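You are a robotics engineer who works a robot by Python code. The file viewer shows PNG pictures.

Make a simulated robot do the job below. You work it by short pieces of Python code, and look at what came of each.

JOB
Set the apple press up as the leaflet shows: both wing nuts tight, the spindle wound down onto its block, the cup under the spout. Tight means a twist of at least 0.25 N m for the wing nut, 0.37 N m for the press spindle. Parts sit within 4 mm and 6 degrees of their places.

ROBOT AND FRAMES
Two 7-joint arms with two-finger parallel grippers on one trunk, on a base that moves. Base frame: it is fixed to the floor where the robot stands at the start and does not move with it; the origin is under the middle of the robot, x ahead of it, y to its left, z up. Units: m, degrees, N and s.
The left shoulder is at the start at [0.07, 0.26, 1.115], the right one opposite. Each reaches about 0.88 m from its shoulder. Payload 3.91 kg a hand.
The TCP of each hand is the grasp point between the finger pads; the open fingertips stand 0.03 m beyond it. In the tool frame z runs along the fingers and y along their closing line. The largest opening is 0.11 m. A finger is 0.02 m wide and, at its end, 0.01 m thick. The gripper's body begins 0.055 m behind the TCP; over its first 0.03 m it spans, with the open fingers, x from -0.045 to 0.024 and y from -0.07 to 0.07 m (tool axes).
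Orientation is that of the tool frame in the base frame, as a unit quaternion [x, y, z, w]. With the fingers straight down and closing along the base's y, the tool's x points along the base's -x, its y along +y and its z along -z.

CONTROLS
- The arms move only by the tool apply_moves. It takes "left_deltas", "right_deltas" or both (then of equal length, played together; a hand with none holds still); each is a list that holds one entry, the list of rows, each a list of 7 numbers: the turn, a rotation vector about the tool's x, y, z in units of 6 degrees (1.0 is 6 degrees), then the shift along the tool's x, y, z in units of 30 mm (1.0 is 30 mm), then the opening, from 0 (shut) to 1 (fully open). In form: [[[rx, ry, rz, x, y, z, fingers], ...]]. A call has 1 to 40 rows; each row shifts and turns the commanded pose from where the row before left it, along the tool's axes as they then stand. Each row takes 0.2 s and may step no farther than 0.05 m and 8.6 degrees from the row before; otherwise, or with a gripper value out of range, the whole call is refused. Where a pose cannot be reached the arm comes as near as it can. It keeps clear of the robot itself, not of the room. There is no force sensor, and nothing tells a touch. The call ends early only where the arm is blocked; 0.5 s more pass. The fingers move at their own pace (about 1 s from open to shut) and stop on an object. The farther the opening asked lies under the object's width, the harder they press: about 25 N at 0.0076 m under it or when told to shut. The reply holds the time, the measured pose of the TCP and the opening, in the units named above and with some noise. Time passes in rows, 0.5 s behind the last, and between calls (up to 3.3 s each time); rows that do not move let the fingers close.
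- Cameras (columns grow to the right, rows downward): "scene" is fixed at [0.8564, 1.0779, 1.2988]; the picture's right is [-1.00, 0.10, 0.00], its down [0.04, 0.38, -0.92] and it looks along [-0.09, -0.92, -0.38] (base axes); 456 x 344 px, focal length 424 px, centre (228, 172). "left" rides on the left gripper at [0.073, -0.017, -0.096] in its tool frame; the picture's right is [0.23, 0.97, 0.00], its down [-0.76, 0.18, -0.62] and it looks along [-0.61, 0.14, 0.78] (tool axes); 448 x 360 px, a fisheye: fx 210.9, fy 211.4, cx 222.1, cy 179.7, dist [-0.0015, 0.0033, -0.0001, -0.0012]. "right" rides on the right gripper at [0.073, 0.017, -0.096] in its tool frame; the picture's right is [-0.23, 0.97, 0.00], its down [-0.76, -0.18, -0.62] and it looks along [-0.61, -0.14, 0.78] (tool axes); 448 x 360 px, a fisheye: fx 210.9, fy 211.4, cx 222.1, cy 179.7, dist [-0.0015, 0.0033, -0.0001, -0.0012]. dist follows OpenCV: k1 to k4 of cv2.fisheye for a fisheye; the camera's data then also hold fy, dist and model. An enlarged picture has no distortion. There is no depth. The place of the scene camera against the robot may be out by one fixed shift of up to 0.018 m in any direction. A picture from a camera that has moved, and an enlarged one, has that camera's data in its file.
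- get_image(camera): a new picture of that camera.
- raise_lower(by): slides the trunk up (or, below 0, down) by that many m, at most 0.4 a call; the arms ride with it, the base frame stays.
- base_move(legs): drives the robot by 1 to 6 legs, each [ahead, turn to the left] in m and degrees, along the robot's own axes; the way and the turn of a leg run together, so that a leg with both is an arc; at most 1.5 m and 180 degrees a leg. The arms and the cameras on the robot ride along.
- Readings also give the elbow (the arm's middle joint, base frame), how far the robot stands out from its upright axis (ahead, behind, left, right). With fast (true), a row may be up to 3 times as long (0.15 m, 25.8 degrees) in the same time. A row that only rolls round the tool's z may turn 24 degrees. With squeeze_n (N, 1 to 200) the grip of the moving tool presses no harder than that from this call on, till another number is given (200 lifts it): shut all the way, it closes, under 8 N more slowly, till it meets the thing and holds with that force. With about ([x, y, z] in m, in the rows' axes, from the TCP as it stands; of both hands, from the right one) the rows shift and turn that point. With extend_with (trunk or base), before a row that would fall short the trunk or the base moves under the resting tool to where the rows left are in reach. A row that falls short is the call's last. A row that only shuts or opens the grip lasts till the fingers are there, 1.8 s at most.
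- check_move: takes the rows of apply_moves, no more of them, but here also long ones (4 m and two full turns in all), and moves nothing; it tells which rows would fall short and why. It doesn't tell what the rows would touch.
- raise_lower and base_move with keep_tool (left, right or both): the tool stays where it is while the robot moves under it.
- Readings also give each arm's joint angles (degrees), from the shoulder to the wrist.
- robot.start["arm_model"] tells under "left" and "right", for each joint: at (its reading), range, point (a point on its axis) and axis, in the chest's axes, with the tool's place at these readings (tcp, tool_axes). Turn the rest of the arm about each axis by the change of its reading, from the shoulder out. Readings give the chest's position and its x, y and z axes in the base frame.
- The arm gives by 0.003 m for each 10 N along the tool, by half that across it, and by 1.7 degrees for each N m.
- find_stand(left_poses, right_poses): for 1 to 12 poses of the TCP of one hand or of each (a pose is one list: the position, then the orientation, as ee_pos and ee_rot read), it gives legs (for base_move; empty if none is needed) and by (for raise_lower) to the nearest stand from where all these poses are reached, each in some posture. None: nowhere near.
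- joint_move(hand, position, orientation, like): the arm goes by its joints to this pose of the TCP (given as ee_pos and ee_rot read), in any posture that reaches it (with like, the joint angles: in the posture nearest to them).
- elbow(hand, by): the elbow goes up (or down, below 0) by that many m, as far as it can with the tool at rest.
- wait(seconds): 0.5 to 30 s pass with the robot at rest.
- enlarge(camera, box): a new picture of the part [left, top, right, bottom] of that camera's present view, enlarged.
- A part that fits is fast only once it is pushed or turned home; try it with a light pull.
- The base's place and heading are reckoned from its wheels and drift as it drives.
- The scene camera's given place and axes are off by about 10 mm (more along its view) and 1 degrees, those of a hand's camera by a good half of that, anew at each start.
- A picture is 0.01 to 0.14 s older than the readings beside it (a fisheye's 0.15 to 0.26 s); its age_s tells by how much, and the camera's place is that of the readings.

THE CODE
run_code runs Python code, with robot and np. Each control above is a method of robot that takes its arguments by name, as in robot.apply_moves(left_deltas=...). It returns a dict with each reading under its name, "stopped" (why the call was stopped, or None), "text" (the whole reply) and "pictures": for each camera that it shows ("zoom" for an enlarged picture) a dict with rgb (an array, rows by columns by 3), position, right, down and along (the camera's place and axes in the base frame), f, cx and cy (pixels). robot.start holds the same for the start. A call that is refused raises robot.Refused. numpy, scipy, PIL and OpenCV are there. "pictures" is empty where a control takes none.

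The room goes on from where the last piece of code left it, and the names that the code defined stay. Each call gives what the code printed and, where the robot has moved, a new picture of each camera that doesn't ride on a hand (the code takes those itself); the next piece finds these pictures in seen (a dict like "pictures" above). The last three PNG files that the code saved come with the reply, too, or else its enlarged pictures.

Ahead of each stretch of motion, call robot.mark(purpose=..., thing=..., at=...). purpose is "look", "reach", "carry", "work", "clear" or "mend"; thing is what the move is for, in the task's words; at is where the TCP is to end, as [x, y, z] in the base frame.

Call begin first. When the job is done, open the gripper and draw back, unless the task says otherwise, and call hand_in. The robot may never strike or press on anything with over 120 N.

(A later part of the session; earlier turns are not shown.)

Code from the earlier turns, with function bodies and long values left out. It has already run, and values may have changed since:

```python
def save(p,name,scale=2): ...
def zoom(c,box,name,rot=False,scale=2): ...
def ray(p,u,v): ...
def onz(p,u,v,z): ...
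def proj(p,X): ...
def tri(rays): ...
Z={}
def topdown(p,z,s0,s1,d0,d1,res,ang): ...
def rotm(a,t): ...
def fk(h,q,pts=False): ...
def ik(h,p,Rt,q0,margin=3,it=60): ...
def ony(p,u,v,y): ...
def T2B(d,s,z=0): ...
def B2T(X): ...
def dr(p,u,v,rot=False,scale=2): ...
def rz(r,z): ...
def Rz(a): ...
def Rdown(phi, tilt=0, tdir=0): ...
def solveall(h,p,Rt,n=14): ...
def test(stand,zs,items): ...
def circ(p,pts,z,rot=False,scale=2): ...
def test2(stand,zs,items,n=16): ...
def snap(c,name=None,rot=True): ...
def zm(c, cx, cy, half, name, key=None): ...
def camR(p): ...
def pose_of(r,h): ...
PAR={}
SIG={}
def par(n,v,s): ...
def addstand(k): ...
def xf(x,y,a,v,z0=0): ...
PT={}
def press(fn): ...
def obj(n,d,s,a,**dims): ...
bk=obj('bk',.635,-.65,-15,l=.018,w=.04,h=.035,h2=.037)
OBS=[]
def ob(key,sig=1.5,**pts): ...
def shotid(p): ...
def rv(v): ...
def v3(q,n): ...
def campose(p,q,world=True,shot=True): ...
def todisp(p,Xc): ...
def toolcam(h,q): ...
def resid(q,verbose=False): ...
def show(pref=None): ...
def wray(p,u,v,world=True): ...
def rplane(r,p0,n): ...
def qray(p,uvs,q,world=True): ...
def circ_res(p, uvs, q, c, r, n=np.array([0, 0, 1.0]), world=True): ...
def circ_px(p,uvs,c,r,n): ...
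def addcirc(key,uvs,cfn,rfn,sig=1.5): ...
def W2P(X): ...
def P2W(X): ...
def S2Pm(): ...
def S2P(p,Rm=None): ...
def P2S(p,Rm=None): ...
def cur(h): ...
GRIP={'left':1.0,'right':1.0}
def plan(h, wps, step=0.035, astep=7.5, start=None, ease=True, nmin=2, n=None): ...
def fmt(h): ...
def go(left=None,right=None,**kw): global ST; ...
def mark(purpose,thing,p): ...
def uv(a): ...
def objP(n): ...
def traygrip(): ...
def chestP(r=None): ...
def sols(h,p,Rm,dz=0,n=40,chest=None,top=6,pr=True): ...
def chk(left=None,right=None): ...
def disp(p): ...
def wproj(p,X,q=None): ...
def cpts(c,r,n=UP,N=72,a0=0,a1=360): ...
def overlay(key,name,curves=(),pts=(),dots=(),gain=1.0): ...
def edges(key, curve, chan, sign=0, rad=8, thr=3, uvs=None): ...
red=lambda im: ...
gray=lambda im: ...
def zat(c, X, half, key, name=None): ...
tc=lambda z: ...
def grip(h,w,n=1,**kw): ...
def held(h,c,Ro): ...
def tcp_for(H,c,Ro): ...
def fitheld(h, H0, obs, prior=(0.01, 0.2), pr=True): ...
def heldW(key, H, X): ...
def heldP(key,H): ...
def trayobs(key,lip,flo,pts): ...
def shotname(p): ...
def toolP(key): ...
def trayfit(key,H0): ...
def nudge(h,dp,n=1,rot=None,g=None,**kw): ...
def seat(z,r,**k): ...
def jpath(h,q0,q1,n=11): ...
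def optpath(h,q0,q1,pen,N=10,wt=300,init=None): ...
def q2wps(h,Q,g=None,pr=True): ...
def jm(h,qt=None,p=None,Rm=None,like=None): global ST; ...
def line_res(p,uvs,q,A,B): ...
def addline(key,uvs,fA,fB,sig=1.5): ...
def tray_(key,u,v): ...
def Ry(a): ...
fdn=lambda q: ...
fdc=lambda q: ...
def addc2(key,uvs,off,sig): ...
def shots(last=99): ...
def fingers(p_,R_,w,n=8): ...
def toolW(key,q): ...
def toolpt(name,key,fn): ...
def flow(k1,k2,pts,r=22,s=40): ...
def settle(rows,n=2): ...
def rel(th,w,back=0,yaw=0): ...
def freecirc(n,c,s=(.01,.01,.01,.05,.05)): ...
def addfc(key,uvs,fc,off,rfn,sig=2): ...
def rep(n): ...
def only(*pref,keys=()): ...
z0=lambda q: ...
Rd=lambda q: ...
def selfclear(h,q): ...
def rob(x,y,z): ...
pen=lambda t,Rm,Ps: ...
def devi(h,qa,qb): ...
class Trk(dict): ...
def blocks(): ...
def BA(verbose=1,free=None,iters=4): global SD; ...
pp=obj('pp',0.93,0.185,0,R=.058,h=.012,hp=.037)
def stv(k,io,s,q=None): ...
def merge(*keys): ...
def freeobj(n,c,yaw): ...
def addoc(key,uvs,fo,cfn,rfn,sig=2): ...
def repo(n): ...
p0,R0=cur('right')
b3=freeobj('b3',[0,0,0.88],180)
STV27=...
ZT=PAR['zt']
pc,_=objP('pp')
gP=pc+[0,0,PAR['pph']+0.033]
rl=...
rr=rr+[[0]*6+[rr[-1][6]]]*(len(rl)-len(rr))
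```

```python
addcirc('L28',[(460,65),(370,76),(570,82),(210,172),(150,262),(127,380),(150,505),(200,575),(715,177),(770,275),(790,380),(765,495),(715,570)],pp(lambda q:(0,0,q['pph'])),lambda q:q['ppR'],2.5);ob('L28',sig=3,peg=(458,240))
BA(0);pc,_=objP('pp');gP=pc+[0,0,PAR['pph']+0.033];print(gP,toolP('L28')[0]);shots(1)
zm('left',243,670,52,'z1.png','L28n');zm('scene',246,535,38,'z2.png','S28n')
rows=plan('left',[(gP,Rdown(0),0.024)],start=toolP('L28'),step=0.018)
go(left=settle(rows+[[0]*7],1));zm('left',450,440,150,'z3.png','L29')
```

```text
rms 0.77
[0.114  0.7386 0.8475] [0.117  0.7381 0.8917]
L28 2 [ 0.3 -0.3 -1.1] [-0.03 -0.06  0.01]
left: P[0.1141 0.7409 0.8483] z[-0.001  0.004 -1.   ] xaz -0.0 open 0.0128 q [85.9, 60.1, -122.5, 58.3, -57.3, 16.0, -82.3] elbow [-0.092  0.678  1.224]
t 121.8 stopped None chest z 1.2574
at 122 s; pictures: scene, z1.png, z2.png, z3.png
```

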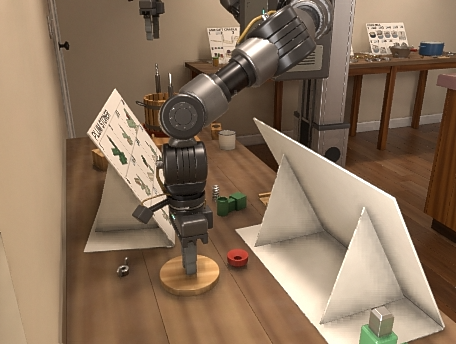

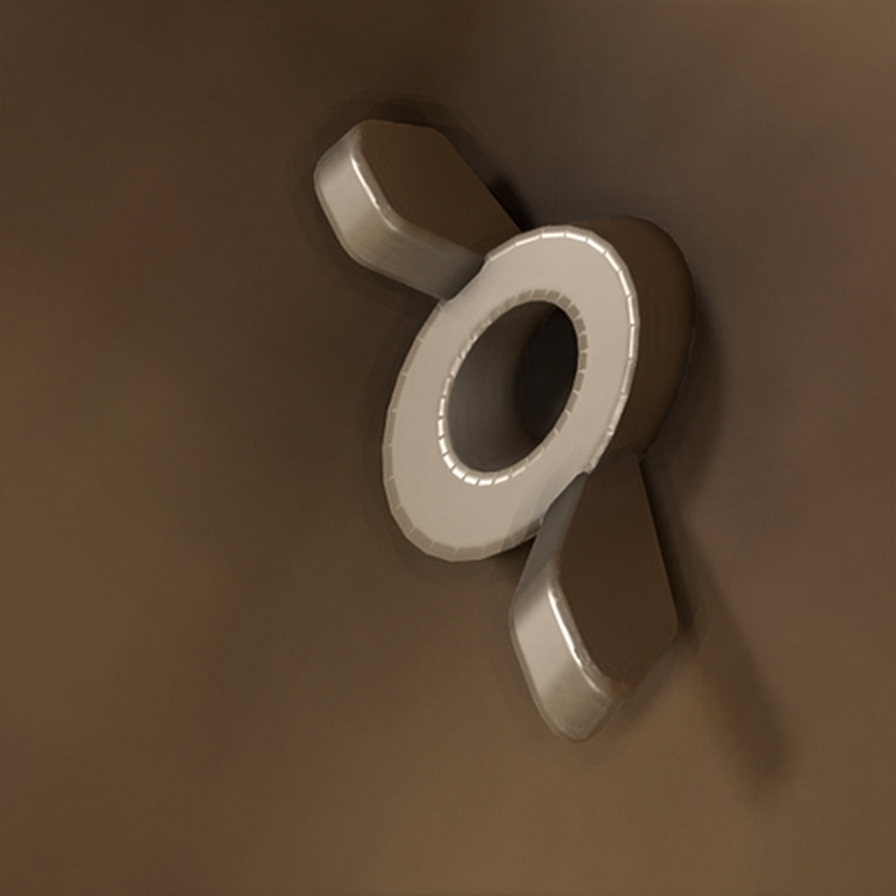

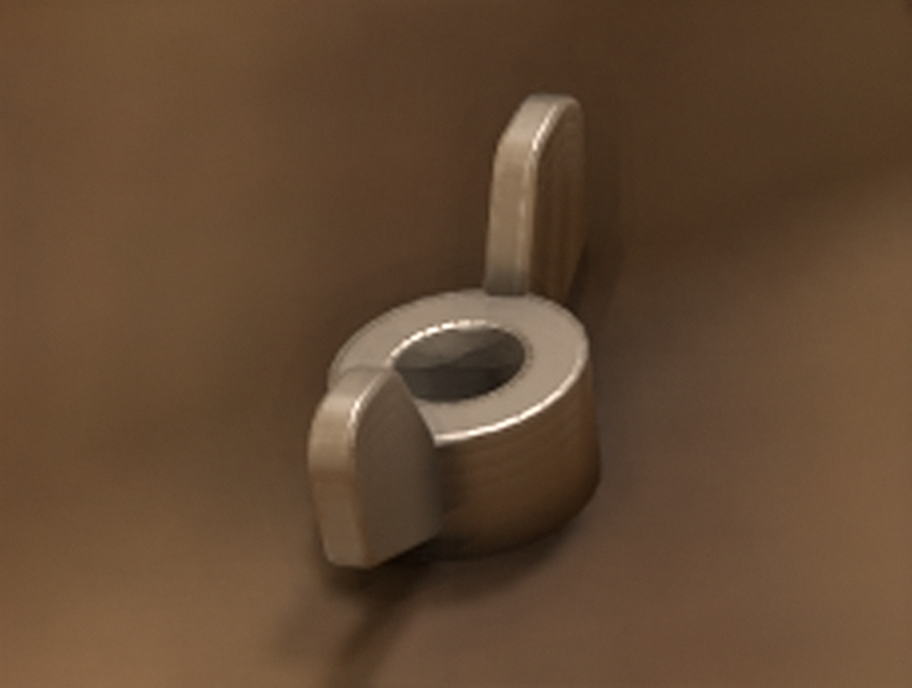

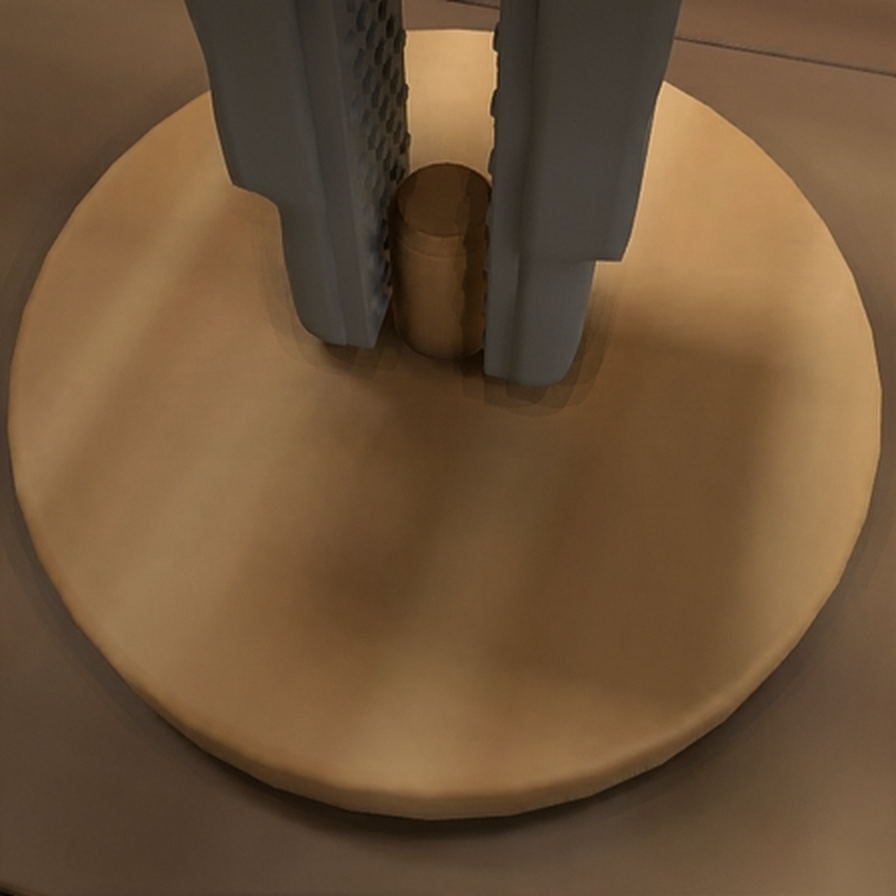

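```python
p0,R0=cur('left')
mark('carry','pressing plate',[0,0,1.01])
for tl_ in (0,6,12):
    rows=plan('left',[(p0+[0,0,0.06],R0,None),((0.09,0.72,1.04),Rdown(0,tl_,-90),None),((0.04,0.6,1.135),Rdown(3,tl_,-90),None),((0.01,0.50,1.16),Rdown(8,tl_,-90),None)],step=0.035)
    if chk(left=rows): print(tl_);break
else: rows=None
if rows:
    go(left=rows)
    r=robot.base_move(legs=[[0,-21]]);ST=r;print(r['stopped'],r['robot x, y, heading'],r['time'])
    STAND=3;addstand(3)
    for n_,s_ in (('x',.01),('y',.01),('a',.02)): SIG['st3_'+n_]=s_
    print(chestP());print(fmt('left'));print(fmt('right'))
```

```text
CHK every row is in reach
0
left: P[0.0072 0.4962 1.1618] z[ 0.006  0.004 -1.   ] xaz 7.5 open 0.0128 q [150.0, 55.4, -133.6, 126.9, -79.5, 29.4, -16.5] elbow [-0.163  0.672  1.442]
t 125.4 stopped None chest z 1.2497
None [0.5106, -0.32, -9.5] 127.4
(array([-0.4105,  0.1251,  1.2488]), array([[ 0.9057,  0.424 ,  0.    ],
       [-0.424 ,  0.9057, -0.0006],
       [-0.0003,  0.0005,  1.    ]]))
left: P[0.1137 0.3223 1.162 ] z[ 0.008 -0.    -1.   ] xaz -13.4 open 0.0128 q [149.8, 55.4, -133.5, 126.8, -79.4, 29.3, -16.6] elbow [0.014 0.544 1.438]
right: P[-0.1527 -0.3198  1.1889] z[ 0.001  0.002 -1.   ] xaz -51.4 open 0.0603 q [141.7, 41.1, -120.6, 123.7, -74.6, 34.2, 13.1] elbow [-0.372 -0.43   1.48 ]
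at 127 s; pictures: scene
```

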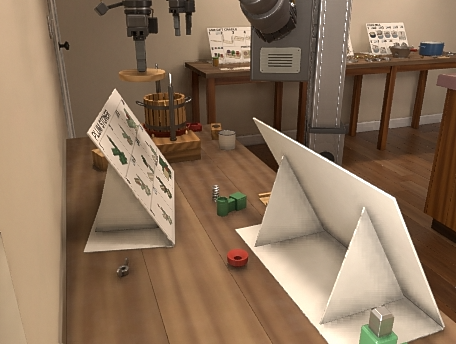

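```python
rows=settle(plan('left',[((0.05,0.11,1.162),Rdown(-14),None),((0.005,0.012,1.13),Rdown(-15),None),((0,0,1.06),Rdown(-15),None)],step=0.03))
if chk(left=rows):
    go(left=rows);pl=snap('left','l.png');zm('left',450,440,150,'z1.png','L30');zm('scene',335,185,85,'z2.png','S30');pr=snap('right','r.png')
```

```text
CHK every row is in reach
left: P[-0.0008  0.0008  1.059 ] z[-0.007 -0.004 -1.   ] xaz -14.7 open 0.0128 q [120.8, 6.5, -115.2, 117.3, -57.0, 18.0, 29.6] elbow [0.071 0.206 1.429]
t 131.1 stopped None chest z 1.2499
at 131 s; pictures: scene, z1.png, z2.png, r.png
```

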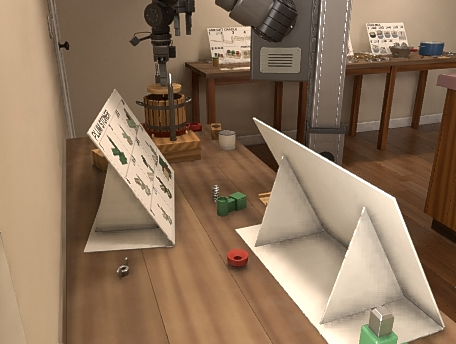

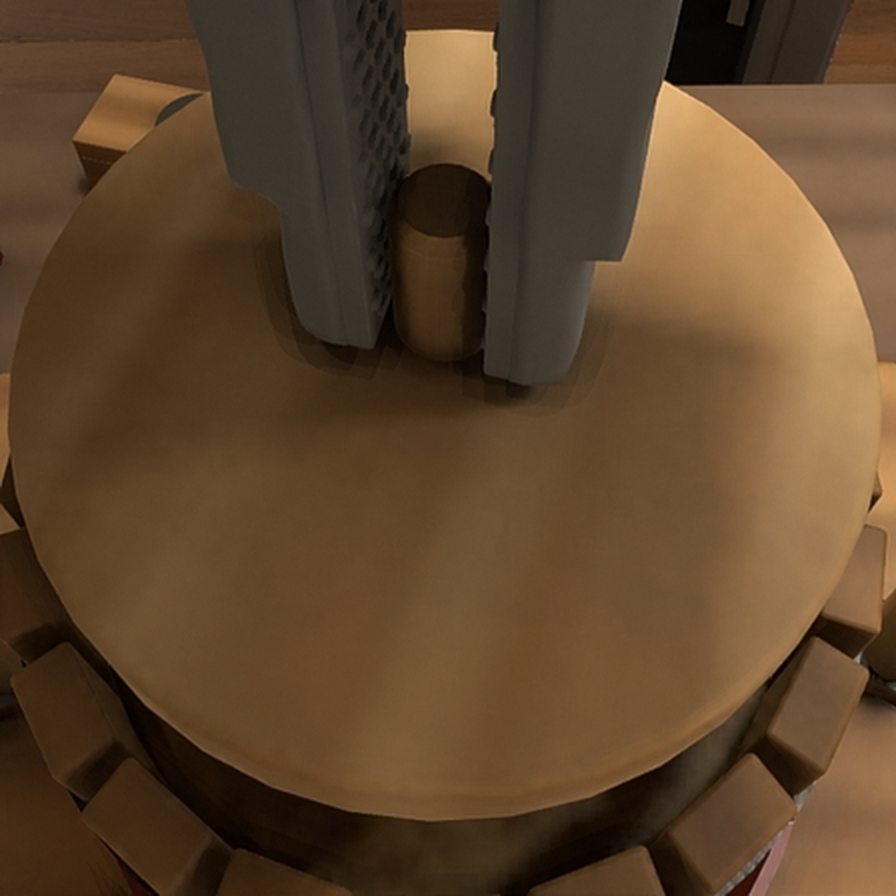

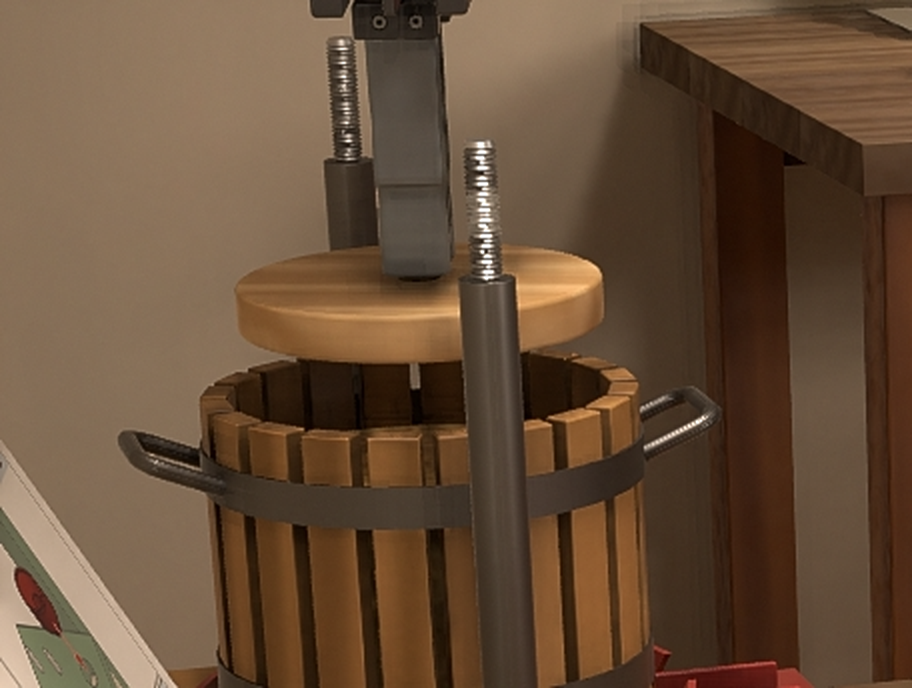

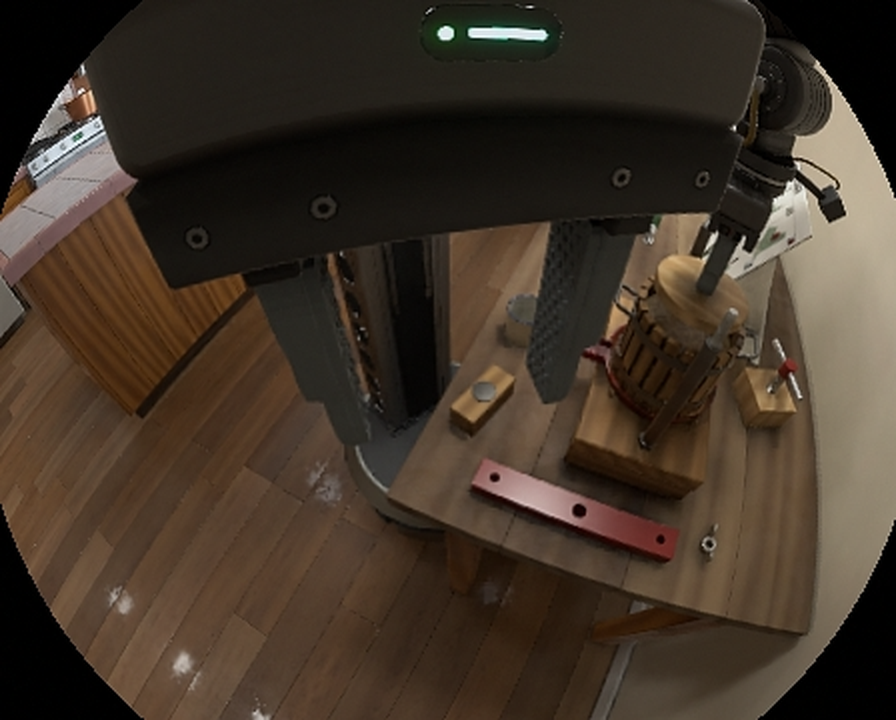

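```python
def pred(key,names):
    H,W=Z[key]['rgb'].shape[:2];o=[]
    for n in names:
        t,Rc=campose(Z[key],PAR);Xc=(PT[n](PAR)-t)@Rc
        if Xc[2]>0:
            u,v=todisp(Z[key],Xc)[0]
            if 0<u<2*W and 0<v<2*H: o.append(f'{n}=({u:.0f},{v:.0f})')
    print(key,', '.join(o))
for k in range(-10,10):
    for io in 'io':
        for s in (1,-1): PT[f'v{k%20}{io}{"p" if s>0 else "m"}']=b3[0](lambda q,k=k,io=io,s=s:stv(k,io,s,q))
STVN=[n for n in PT if n[0]=='v']
FIX=['FL','FR','BL','BR','topL','topR','shL','shR','cap','hoFL','hoFR','hoBL','hoBR']
LOOSE=['h1','h2','h3','bmFL','bmFR','bmBL','bmBR','bkFL','bkFR','bkBL','bkBR','disc']
zm('left',450,570,150,'z1.png','L30a');zm('right',570,470,135,'z2.png','R30');zm('right',700,320,70,'z3.png','R30a')
pred('L30a',STVN+FIX);pred('R30',FIX+LOOSE);pred('R30a',FIX)
```

```text
L30a v10ip=(500,432), v10im=(401,433), v10op=(502,497), v10om=(399,498), v11ip=(609,392), v11im=(519,428), v11op=(632,451), v11om=(539,490), v12ip=(692,318), v12im=(625,381), v12op=(730,363), v12om=(662,430), v13ip=(740,227), v13im=(703,304), v13op=(784,255), v13om=(749,336), v14ip=(752,133), v14im=(744,211), v14op=(796,145), v14om=(791,225), v15ip=(733,46), v15im=(751,117), v15op=(773,45), v15om=(793,117), v16im=(728,33), v16om=(763,21), v4ip=(170,37), v4op=(135,26), v5ip=(147,122), v5im=(164,50), v5op=(105,123), v5om=(124,51), v6ip=(155,216), v6im=(146,138), v6op=(107,231), v6om=(102,151), v7ip=(197,308), v7im=(159,232), v7op=(151,341), v7om=(115,261), v8ip=(275,384), v8im=(207,323), v8op=(238,434), v8om=(170,368), v9ip=(381,429), v9im=(291,394), v9op=(362,491), v9om=(269,454), FL=(800,11), FR=(102,21)
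R30 FR=(375,281), BR=(803,443), shR=(818,28), h1=(668,611), h2=(395,490), h3=(156,384), bmFL=(127,329), bmFR=(94,400), bmBL=(732,591), bmBR=(725,687), bkFL=(150,84), bkFR=(39,194), bkBL=(208,122), bkBR=(99,237), disc=(126,153)
R30a BL=(449,524), topR=(589,428), shL=(467,12), shR=(456,587), hoFL=(660,701)
at 131 s; pictures: z1.png, z2.png, z3.png
```

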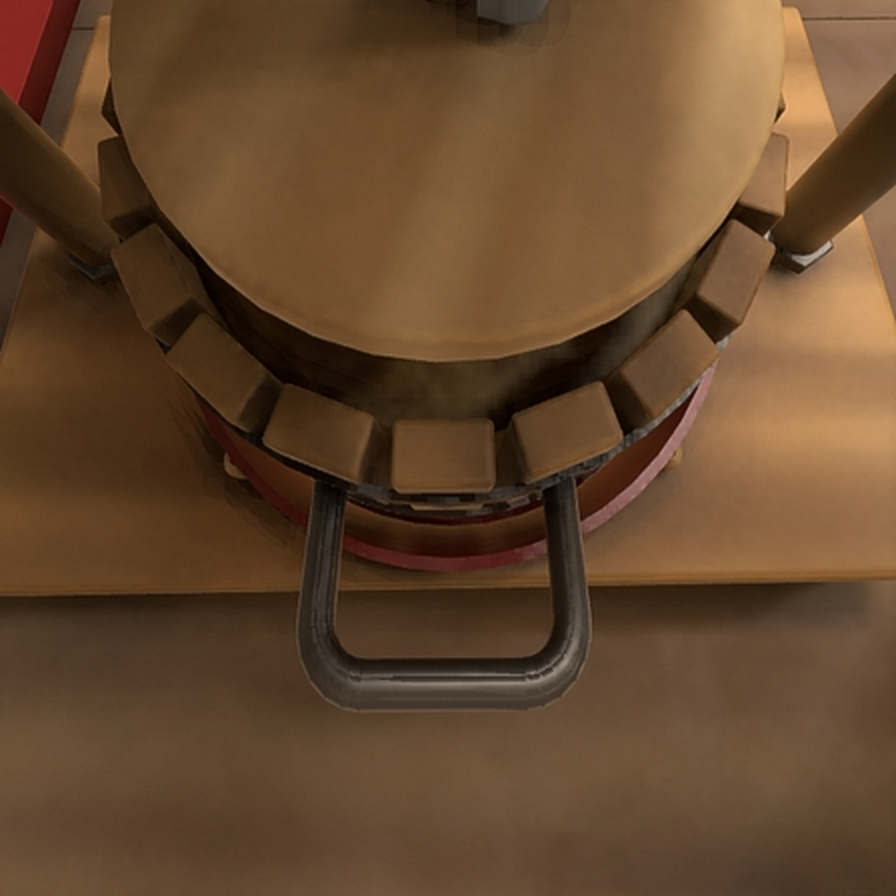

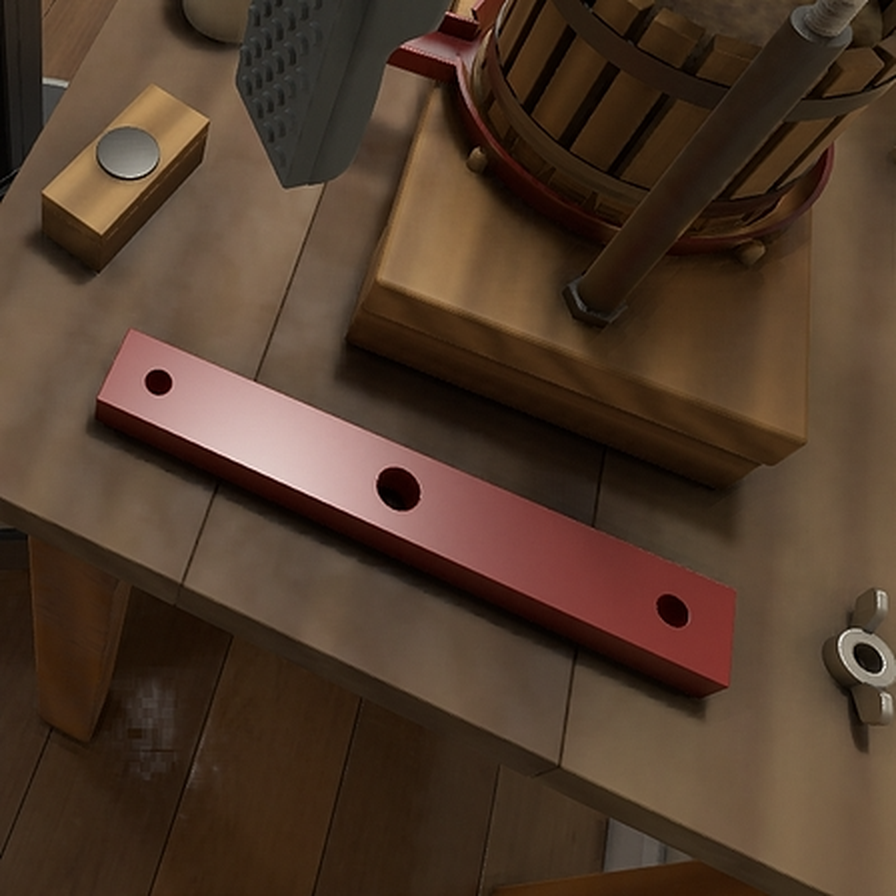

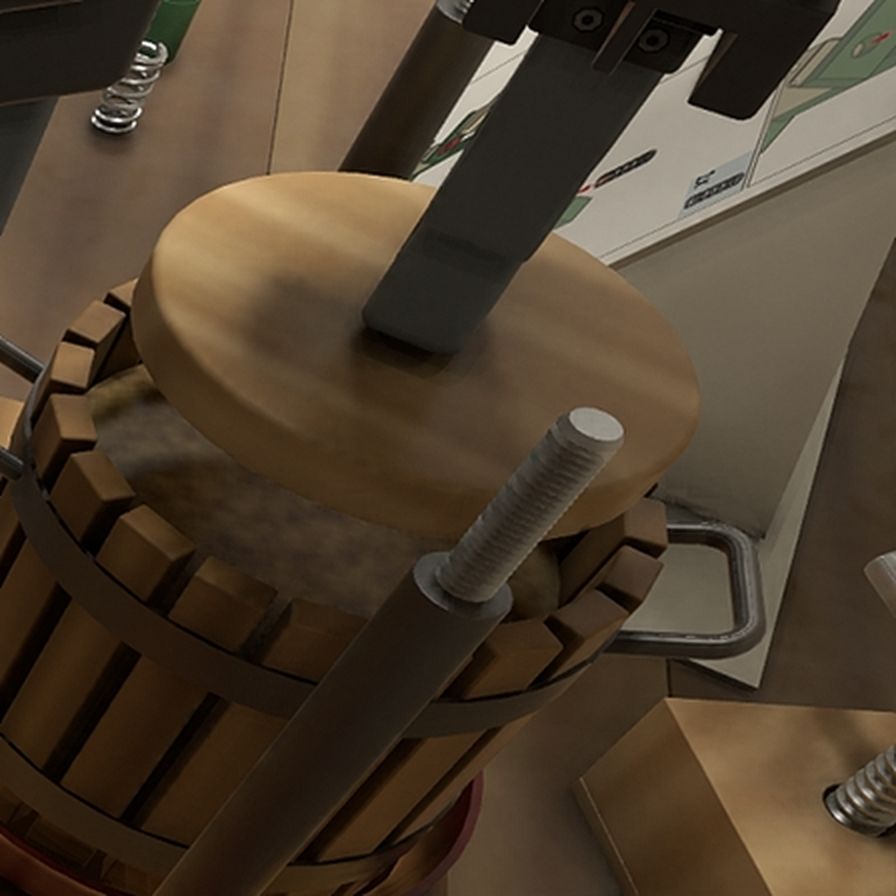

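```python
ob('L30a',sig=2.5,v10ip=(493,418),v10im=(393,421),v10op=(495,486),v10om=(391,488),v11ip=(602,380),v11im=(512,416),v11op=(625,439),v12ip=(686,308),v12op=(721,352),v13op=(776,248),v13ip=(735,218),v14op=(788,135),v9ip=(374,416),v9im=(284,383),v9om=(261,441),v8im=(201,312),v8om=(164,355),v7im=(153,222),v7om=(110,250),v6om=(97,140),FL=(799,8),FR=(98,16))
ob('R30',sig=2,FR=(377,280),BR=(807,442),h1=(673,610),h2=(398,488),h3=(158,381),bmFL=(131,327),bmFR=(97,398),bmBL=(737,590),bmBR=(729,686),bkFL=(152,83),bkFR=(41,192),bkBL=(211,122),bkBR=(102,236),disc=(128,153))
ob('R30a',sig=3,topR=(596,425),shR=(463,585),hoFL=(667,698))
f3=freecirc('f3',[0,0,1.026]);Rp=lambda q:q['ppR']
addfc('L30',[(450,29),(180,112),(70,218),(15,340),(8,430),(30,540),(700,100),(790,178),(855,280),(882,400),(868,510)],f3,z0,Rp,2.5)
addfc('R30a',[(300,171),(210,193),(160,245),(400,180),(560,235),(640,290),(690,360),(699,400)],f3,z0,Rp,3);addfc('R30a',[(150,375),(200,430),(300,495),(420,535),(590,530)],f3,lambda q:-q['pph'],Rp,3)
addfc('S30',[(235,288),(280,258),(370,245),(520,246),(600,268)],f3,z0,Rp,2.5);addfc('S30',[(260,345),(330,360),(410,362),(560,343)],f3,lambda q:-q['pph'],Rp,2.5)
ob('S30',sig=2,topL=(479,142),topR=(340,38),shL=(487,279),shR=(349,159))
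BA();rep('f3');repo('b3');shots(2);show('st3');print(toolP('L30')[0])
```

```text
R1base hobFR [-0.2  4.1]
L6 foL [ 2.5 -5.1]
R21c bkBR [-4.6 -5.7]
rms 0.75
f3 P [ -0.5   0.1 157. ] tilt [-0.5  0.4] sd [0.8 1.  0.5]
b3 P [ 0.9 -1.1 12.8] rot [ -0.    0.  179.6] sd [0.9 1.  0.6] [0.1 0.1 0.1]
L30 3 [ 0.7  0.6 -0.5] [ 0.03 -0.03  0.02]
R30 3 [-0.7 -0.6 -0.1] [-0.06  0.08  0.04]
st3_x 10.7±1.4; st3_y -2.8±2.2; st3_a -16.5±2.3
[-0.0011  0.0003  1.0596]
at 131 s; pictures: none, as the robot has not moved
```

```python
p0,R0=cur('left')
rows=plan('left',[(p0+[0.0011,-0.0008,-0.015],R0,None),(p0+[0.0011,-0.0008,-0.047],R0,None)],step=0.009)
go(left=settle(rows));print(p0[2]-0.047)
zm('left',450,440,150,'z1.png','L31');zm('scene',335,185,85,'z2.png','S31')
```

```text
left: P[ 0.0017 -0.0004  1.0137] z[-0.001 -0.002 -1.   ] xaz -14.8 open 0.0128 q [116.0, 4.7, -119.0, 116.3, -55.2, 12.3, 29.1] elbow [0.079 0.188 1.404]
t 133.2 stopped None chest z 1.2498
1.012
at 133 s; pictures: scene, z1.png, z2.png
```

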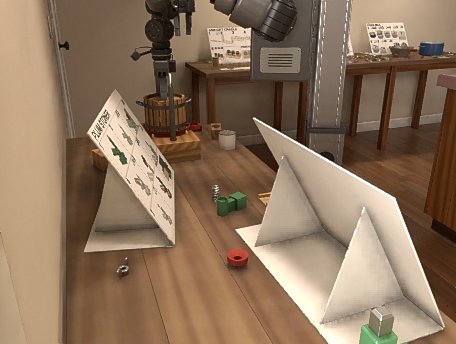

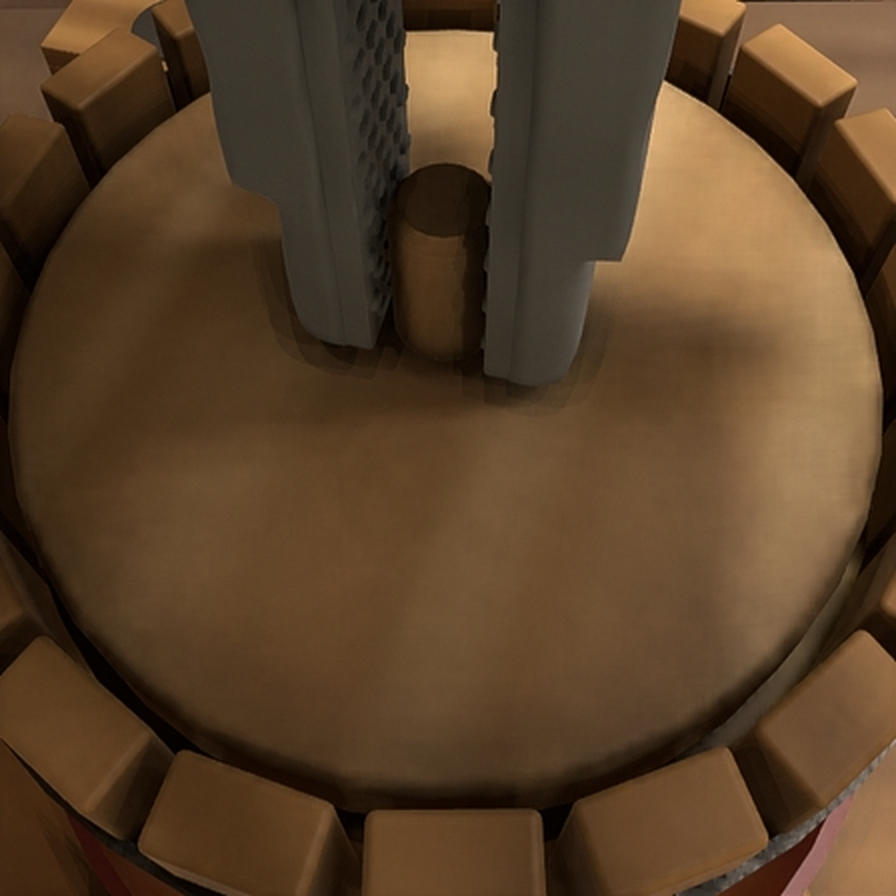

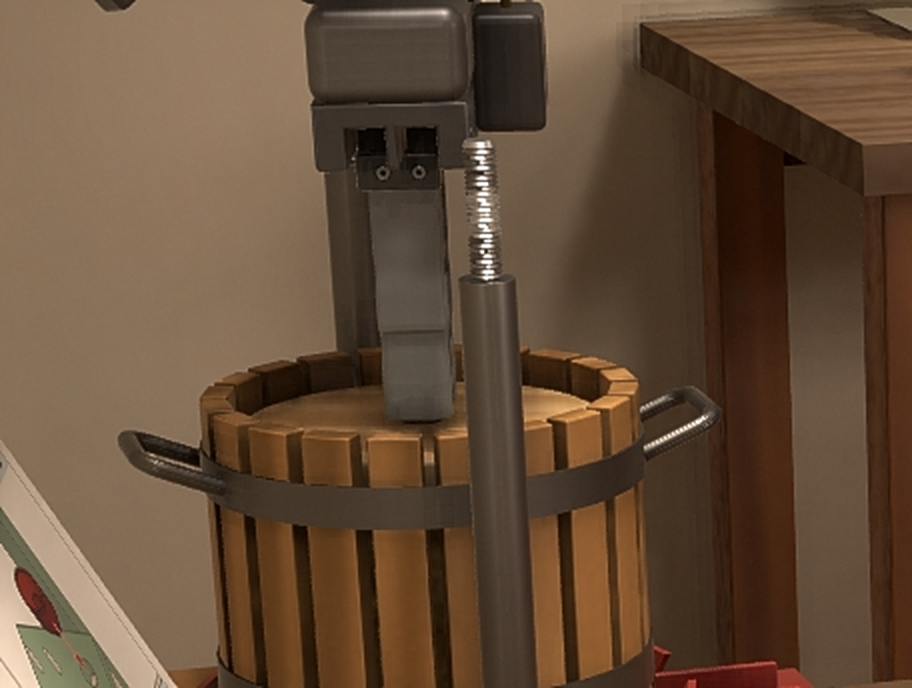

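```python
p0,R0=cur('left');mark('clear','pressing plate',[0.01,0.02,1.15])
rows=[[0,0,0,0,0,0,0.028/0.11]];GRIP['left']=0.028/0.11
rows+=plan('left',[(p0+[0,0,0.05],R0,0.035),((0.005,0.012,1.125),R0,0.04)],step=0.03)
go(left=settle(rows));zm('left',440,470,150,'z1.png','L32');zm('scene',335,205,50,'z2.png','S32')
pred('L32',[n for n in STVN if n[-2]=='o']+FIX)
```

```text
left: P[0.0042 0.0122 1.1238] z[-0.001 -0.002 -1.   ] xaz -14.7 open 0.0401 q [128.8, 10.0, -112.4, 117.4, -58.7, 27.2, 27.8] elbow [0.05  0.24  1.476]
t 136.1 stopped None chest z 1.2489
L32 v10op=(466,847), v10om=(376,848), v11op=(582,807), v11om=(499,841), v12op=(675,729), v12om=(610,789), v13op=(733,629), v13om=(694,704), v14op=(754,523), v14om=(742,601), v15op=(742,423), v15om=(754,495), v16op=(703,337), v16om=(734,398), v17op=(644,270), v17om=(689,317), v18op=(572,224), v18om=(626,256), v19op=(492,200), v19om=(551,215), v0op=(408,197), v0om=(469,197), v1op=(325,217), v1om=(385,201), v2op=(248,258), v2om=(304,226), v3op=(181,321), v3om=(229,273), v4op=(132,403), v4om=(166,341), v5op=(107,500), v5om=(123,427), v6op=(113,606), v6om=(105,528), v7op=(155,708), v7om=(120,634), v8op=(235,792), v8om=(173,733), v9op=(343,842), v9om=(261,809), FL=(825,344), FR=(82,354)
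at 136 s; pictures: scene, z1.png, z2.png
```

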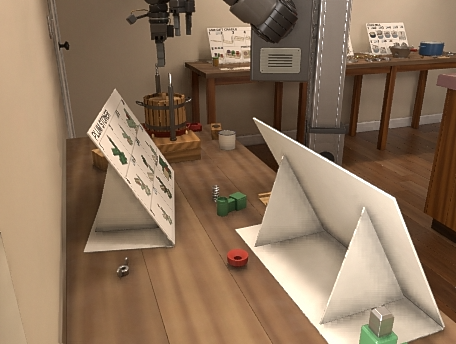

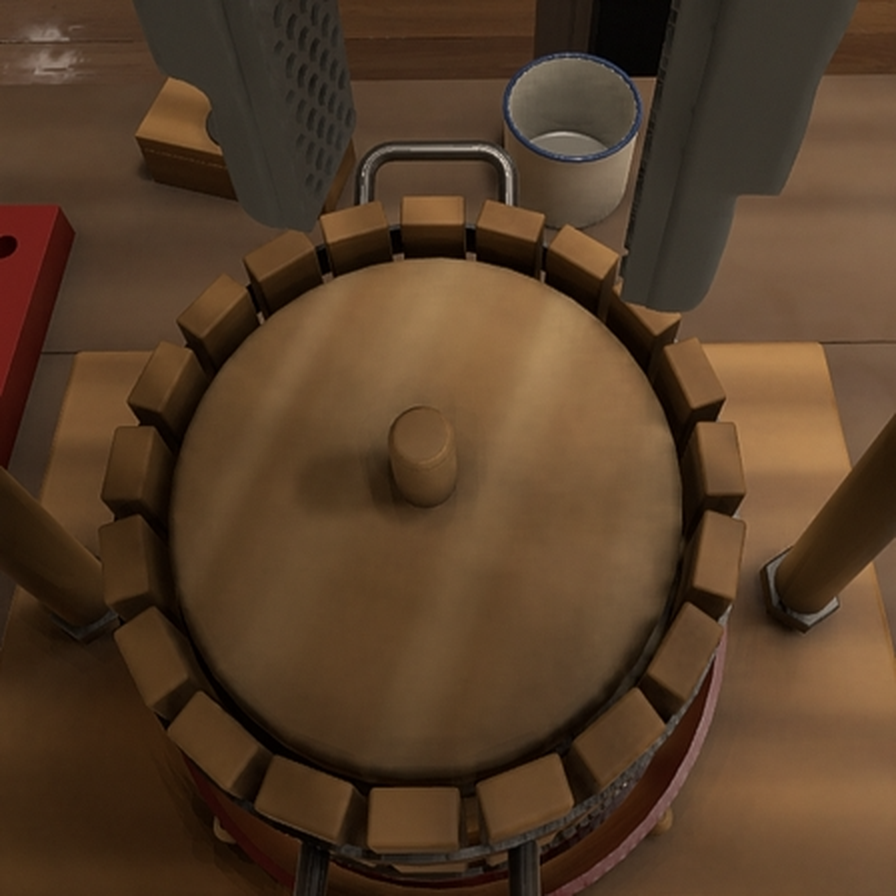

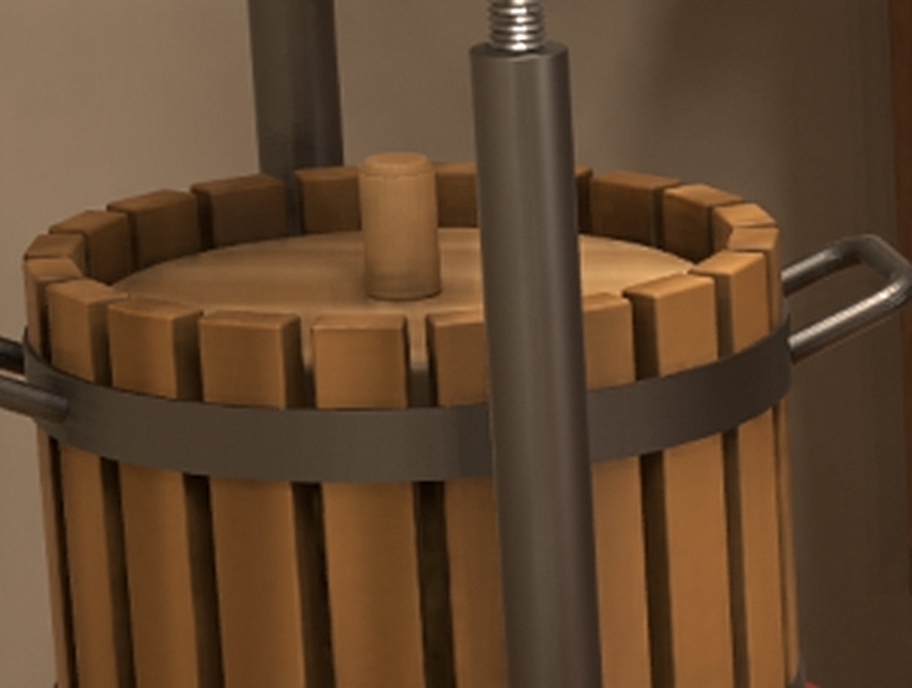

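```python
ob('L32',sig=2,v10op=(462,847),v10om=(368,850),v11op=(574,808),v12op=(668,729),v13op=(725,628),v14op=(746,521),v15op=(735,422),v16op=(697,337),v18op=(567,224),v19op=(486,199),v0op=(401,196),v0om=(463,196),v1op=(319,216),v2op=(242,257),v3op=(176,321),v4op=(126,402),v5op=(101,499),v7op=(148,708),v7om=(113,634),v8om=(167,733),v9om=(254,809),FL=(822,342),FR=(77,352))
f4=freecirc('f4',[0,0,0.979],s=(.01,.01,.01,.02,.02))
addfc('L32',[(430,257),(330,282),(240,345),(185,435),(170,520),(530,277),(610,330),(665,420),(684,510),(670,610),(620,690),(215,680)],f4,z0,Rp,2.5)
PT['peg2']=lambda q:f4[0](q)+f4[1](q)*(q['pphp']-q['pph']);ob('L32',sig=2,peg2=(420,434));ob('S32',sig=2,peg2=(396,160),shL=(519,50))
addfc('S32',[(112,287),(200,252),(300,235),(460,228),(600,238),(690,264)],f4,z0,Rp,3)
BA();rep('f4');print(W2P(PT['peg2'](PAR))-[0,0,PAR['zt']+PAR['hb']]);shots(1)
ZT=PAR['zt'];ZB=ZT+PAR['hb'];kc,ka=objP('bk');gK=kc+[0,0,0.041];print(gK,ka)
for ph in (ka-90,ka+90):
    print(ph);sols('right',gK,Rdown(ph),n=30,top=3)
rr=plan('right',[((-0.19,-0.15,1.03),Rdown(ka-80),0.06),(gK+[0,0,0.05],Rdown(ka-90),0.06),(gK,Rdown(ka-90),0.055)]);chk(right=rr)
```

```text
R1base hobFR [-0.2  4.1]
L6 foL [ 2.5 -5.1]
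R21c bkBR [-4.6 -5.7]
rms 0.74
f4 P [  1.7  -1.  110.9] tilt [-0.3 -0.1] sd [0.8 1.  0.6]
[ 0.0016 -0.0009  0.1366]
L32 3 [-0.1  0.6 -0.3] [ 0.04 -0.05 -0.03]
[-0.2121 -0.0972  0.8419] -15.730284376681368
-105.73028437668137
    [  86    2 -127  135  -64  -29  118] margin 9 self 0.099 elbow [-0.11 -0.29  1.2 ] j5 [-0.18 -0.09  1.1 ]
74.26971562331863
    [  86    2 -127  135  -64  -29  -62] margin 9 self 0.099 elbow [-0.11 -0.29  1.2 ] j5 [-0.18 -0.09  1.1 ]
CHK right hand would fall short: row 7, 8, 9, 10, 11, 12 (row 7: joint 4 at its end (1 is at the shoulder); short by 0.026 m and 5.0 degrees; another posture of the arm reaches the last pose; with extend_with the robot looks for a place from which the rows are in reach)
at 136 s; pictures: scene
```

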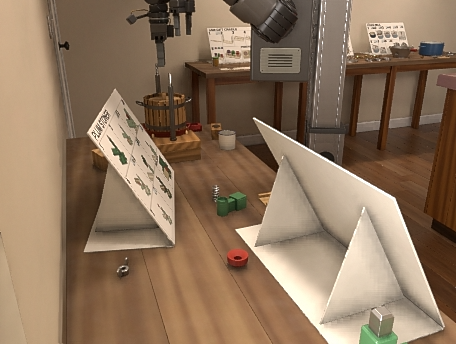

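```python
RK=Rdown(ka-90)
rr=plan('right',[((-0.125,-0.26,1.04),Rdown(-75),0.06),((-0.15,-0.19,0.94),Rdown(-95),0.06),(gK+[0.008,-0.008,0.052],RK,0.06),(gK+[0,0,0.02],RK,0.058),(gK,RK,0.055)]);chk(right=rr)
rl=plan('left',[((0.03,0.12,1.17),Rdown(-12),0.04),((0.08,0.36,1.18),Rdown(-5),0.04)]);chk(left=rl)
```

```text
CHK every row is in reach
CHK every row is in reach
at 136 s; pictures: scene
```

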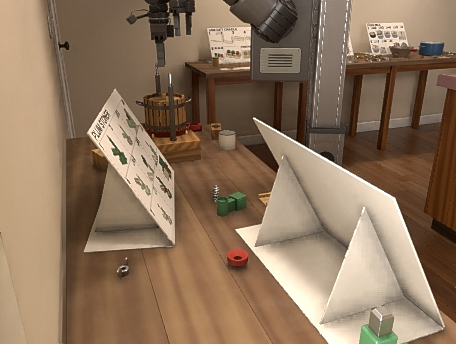

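```python
mark('reach','block',gK)
rr=settle(plan('right',[((-0.125,-0.26,1.04),Rdown(-75),0.06),((-0.15,-0.19,0.94),Rdown(-95),0.06),(gK+[0.006,-0.006,0.05],RK,0.06)]))
rl=plan('left',[((0.05,0.12,1.17),Rdown(-12),0.04),((0.17,0.40,1.18),Rdown(-5),0.04)],n=len(rr)-2)
rl=settle(rl)
if chk(left=rl,right=rr):
    go(left=rl,right=rr);pr=snap('right','r.png');zm('right',450,450,150,'z1.png','R33');pred('R33',LOOSE)
```

```text
CHK left hand would fall short: row 14 (row 14: joint 3, 5 at its end (1 is at the shoulder); short by 0.008 m and 0.0 degrees; another posture of the arm reaches the last pose; with extend_with the robot looks for a place from which the rows are in reach)
at 136 s; pictures: scene
```

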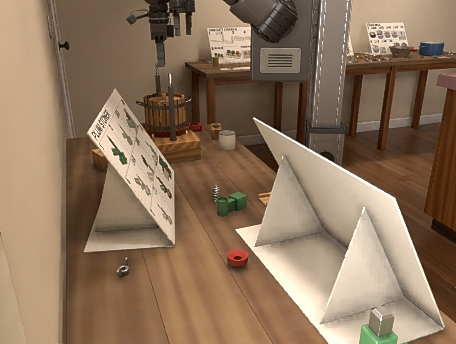

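```python
rl=settle(plan('left',[((0.05,0.12,1.17),Rdown(-12),0.04),((0.165,0.30,1.175),Rdown(-5,6,-90),0.04)],n=len(rr)-2))
if chk(left=rl,right=rr):
    go(left=rl,right=rr);pr=snap('right','r.png');zm('right',450,450,150,'z1.png','R33');pred('R33',LOOSE)
```

```text
CHK every row is in reach
left: P[0.1676 0.3001 1.174 ] z[-0.004 -0.101 -0.995] xaz -5.3 open 0.0401 q [146.0, 52.7, -133.7, 112.7, -76.2, 31.5, -17.6] elbow [0.022 0.528 1.441]
right: P[-0.2057 -0.103   0.8894] z[-0.001  0.002 -1.   ] xaz -105.7 open 0.0603 q [94.7, 2.5, -124.6, 140.4, -62.8, -22.5, 121.7] elbow [-0.11  -0.294  1.262]
t 139.5 stopped None chest z 1.2473
R33 bkFL=(250,155), bkFR=(335,673), bkBL=(453,118), bkBR=(612,601), disc=(403,336)
at 139 s; pictures: scene, r.png, z1.png
```

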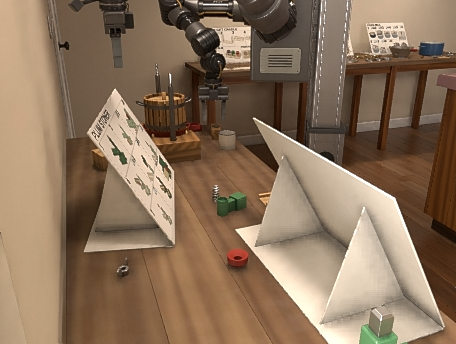

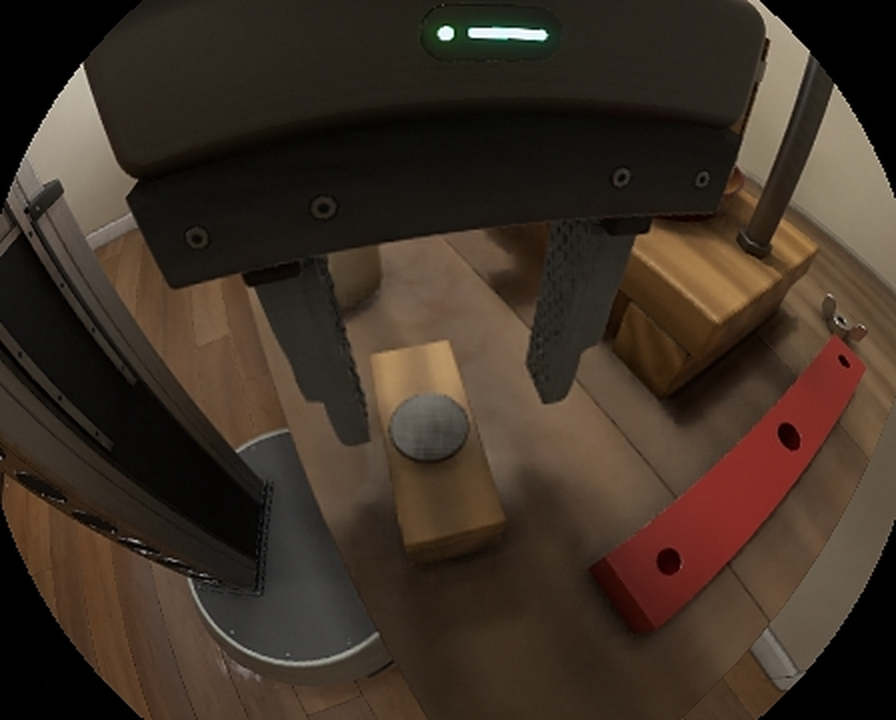

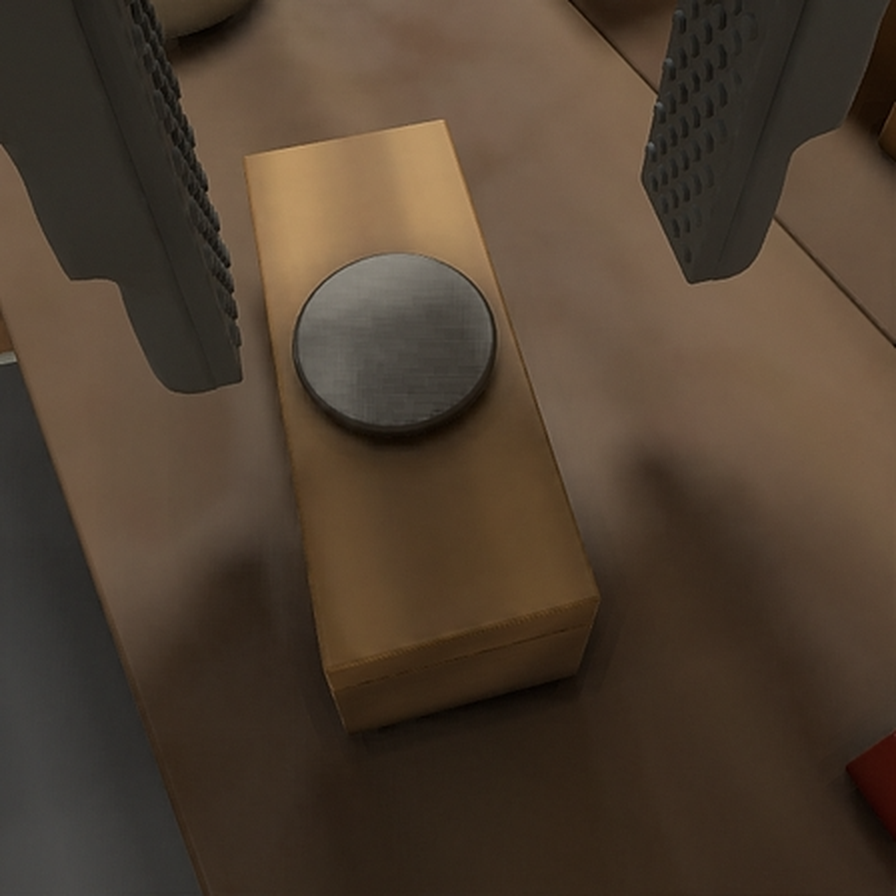

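```python
ob('R33',sig=2.5,bkFL=(243,156),bkBL=(443,119),bkBR=(600,598),bkFR=(324,672));par('bkr',.0165,.002)
addcirc('R33',[(293,345),(325,275),(395,252),(465,277),(497,340)],bk(lambda q:(0,0,q['bkh2'])),lambda q:q['bkr'],2.5)
zm('right',720,430,135,'z2.png','R33b');pred('R33b',LOOSE+FIX+['foR'])
BA(0);shots(1);show('bk');kc,ka=objP('bk');gK=kc+[0,0,0.041];RK=Rdown(ka-90);print(gK,toolP('R33')[0])
rows=plan('right',[(gK+[0,0,0.025],RK,0.056),(gK,RK,0.052)],start=toolP('R33'),step=0.018)
go(right=settle(rows+[[0]*7],1));zm('right',450,430,170,'z1.png','R34')
```

```text
R33b h1=(702,246), h2=(502,406), h3=(210,638), bmFL=(67,607), bmFR=(213,806), bmBL=(663,182), bmBR=(814,261), FR=(288,172), foR=(154,316)
rms 0.74
R33 3 [ 0.6 -0.5  0.3] [-0.01 -0.04 -0.04]
bkx 763.3±0.8; bky -499.2±0.9; bka -22.1±2.7; bkl 18.8±0.1; bkw 44.9±0.1; bkh 36.1±0.3; bkh2 39.1±0.4; bkr 15.8±0.2
[-0.2121 -0.0972  0.8418] [-0.2045 -0.1033  0.8891]
right: P[-0.213  -0.0996  0.8436] z[-0.003  0.001 -1.   ] xaz -105.6 open 0.038 q [87.2, 1.5, -129.5, 134.9, -61.6, -28.9, 117.5] elbow [-0.108 -0.286  1.211]
t 141.7 stopped None chest z 1.252
at 142 s; pictures: scene, z2.png, z1.png
```

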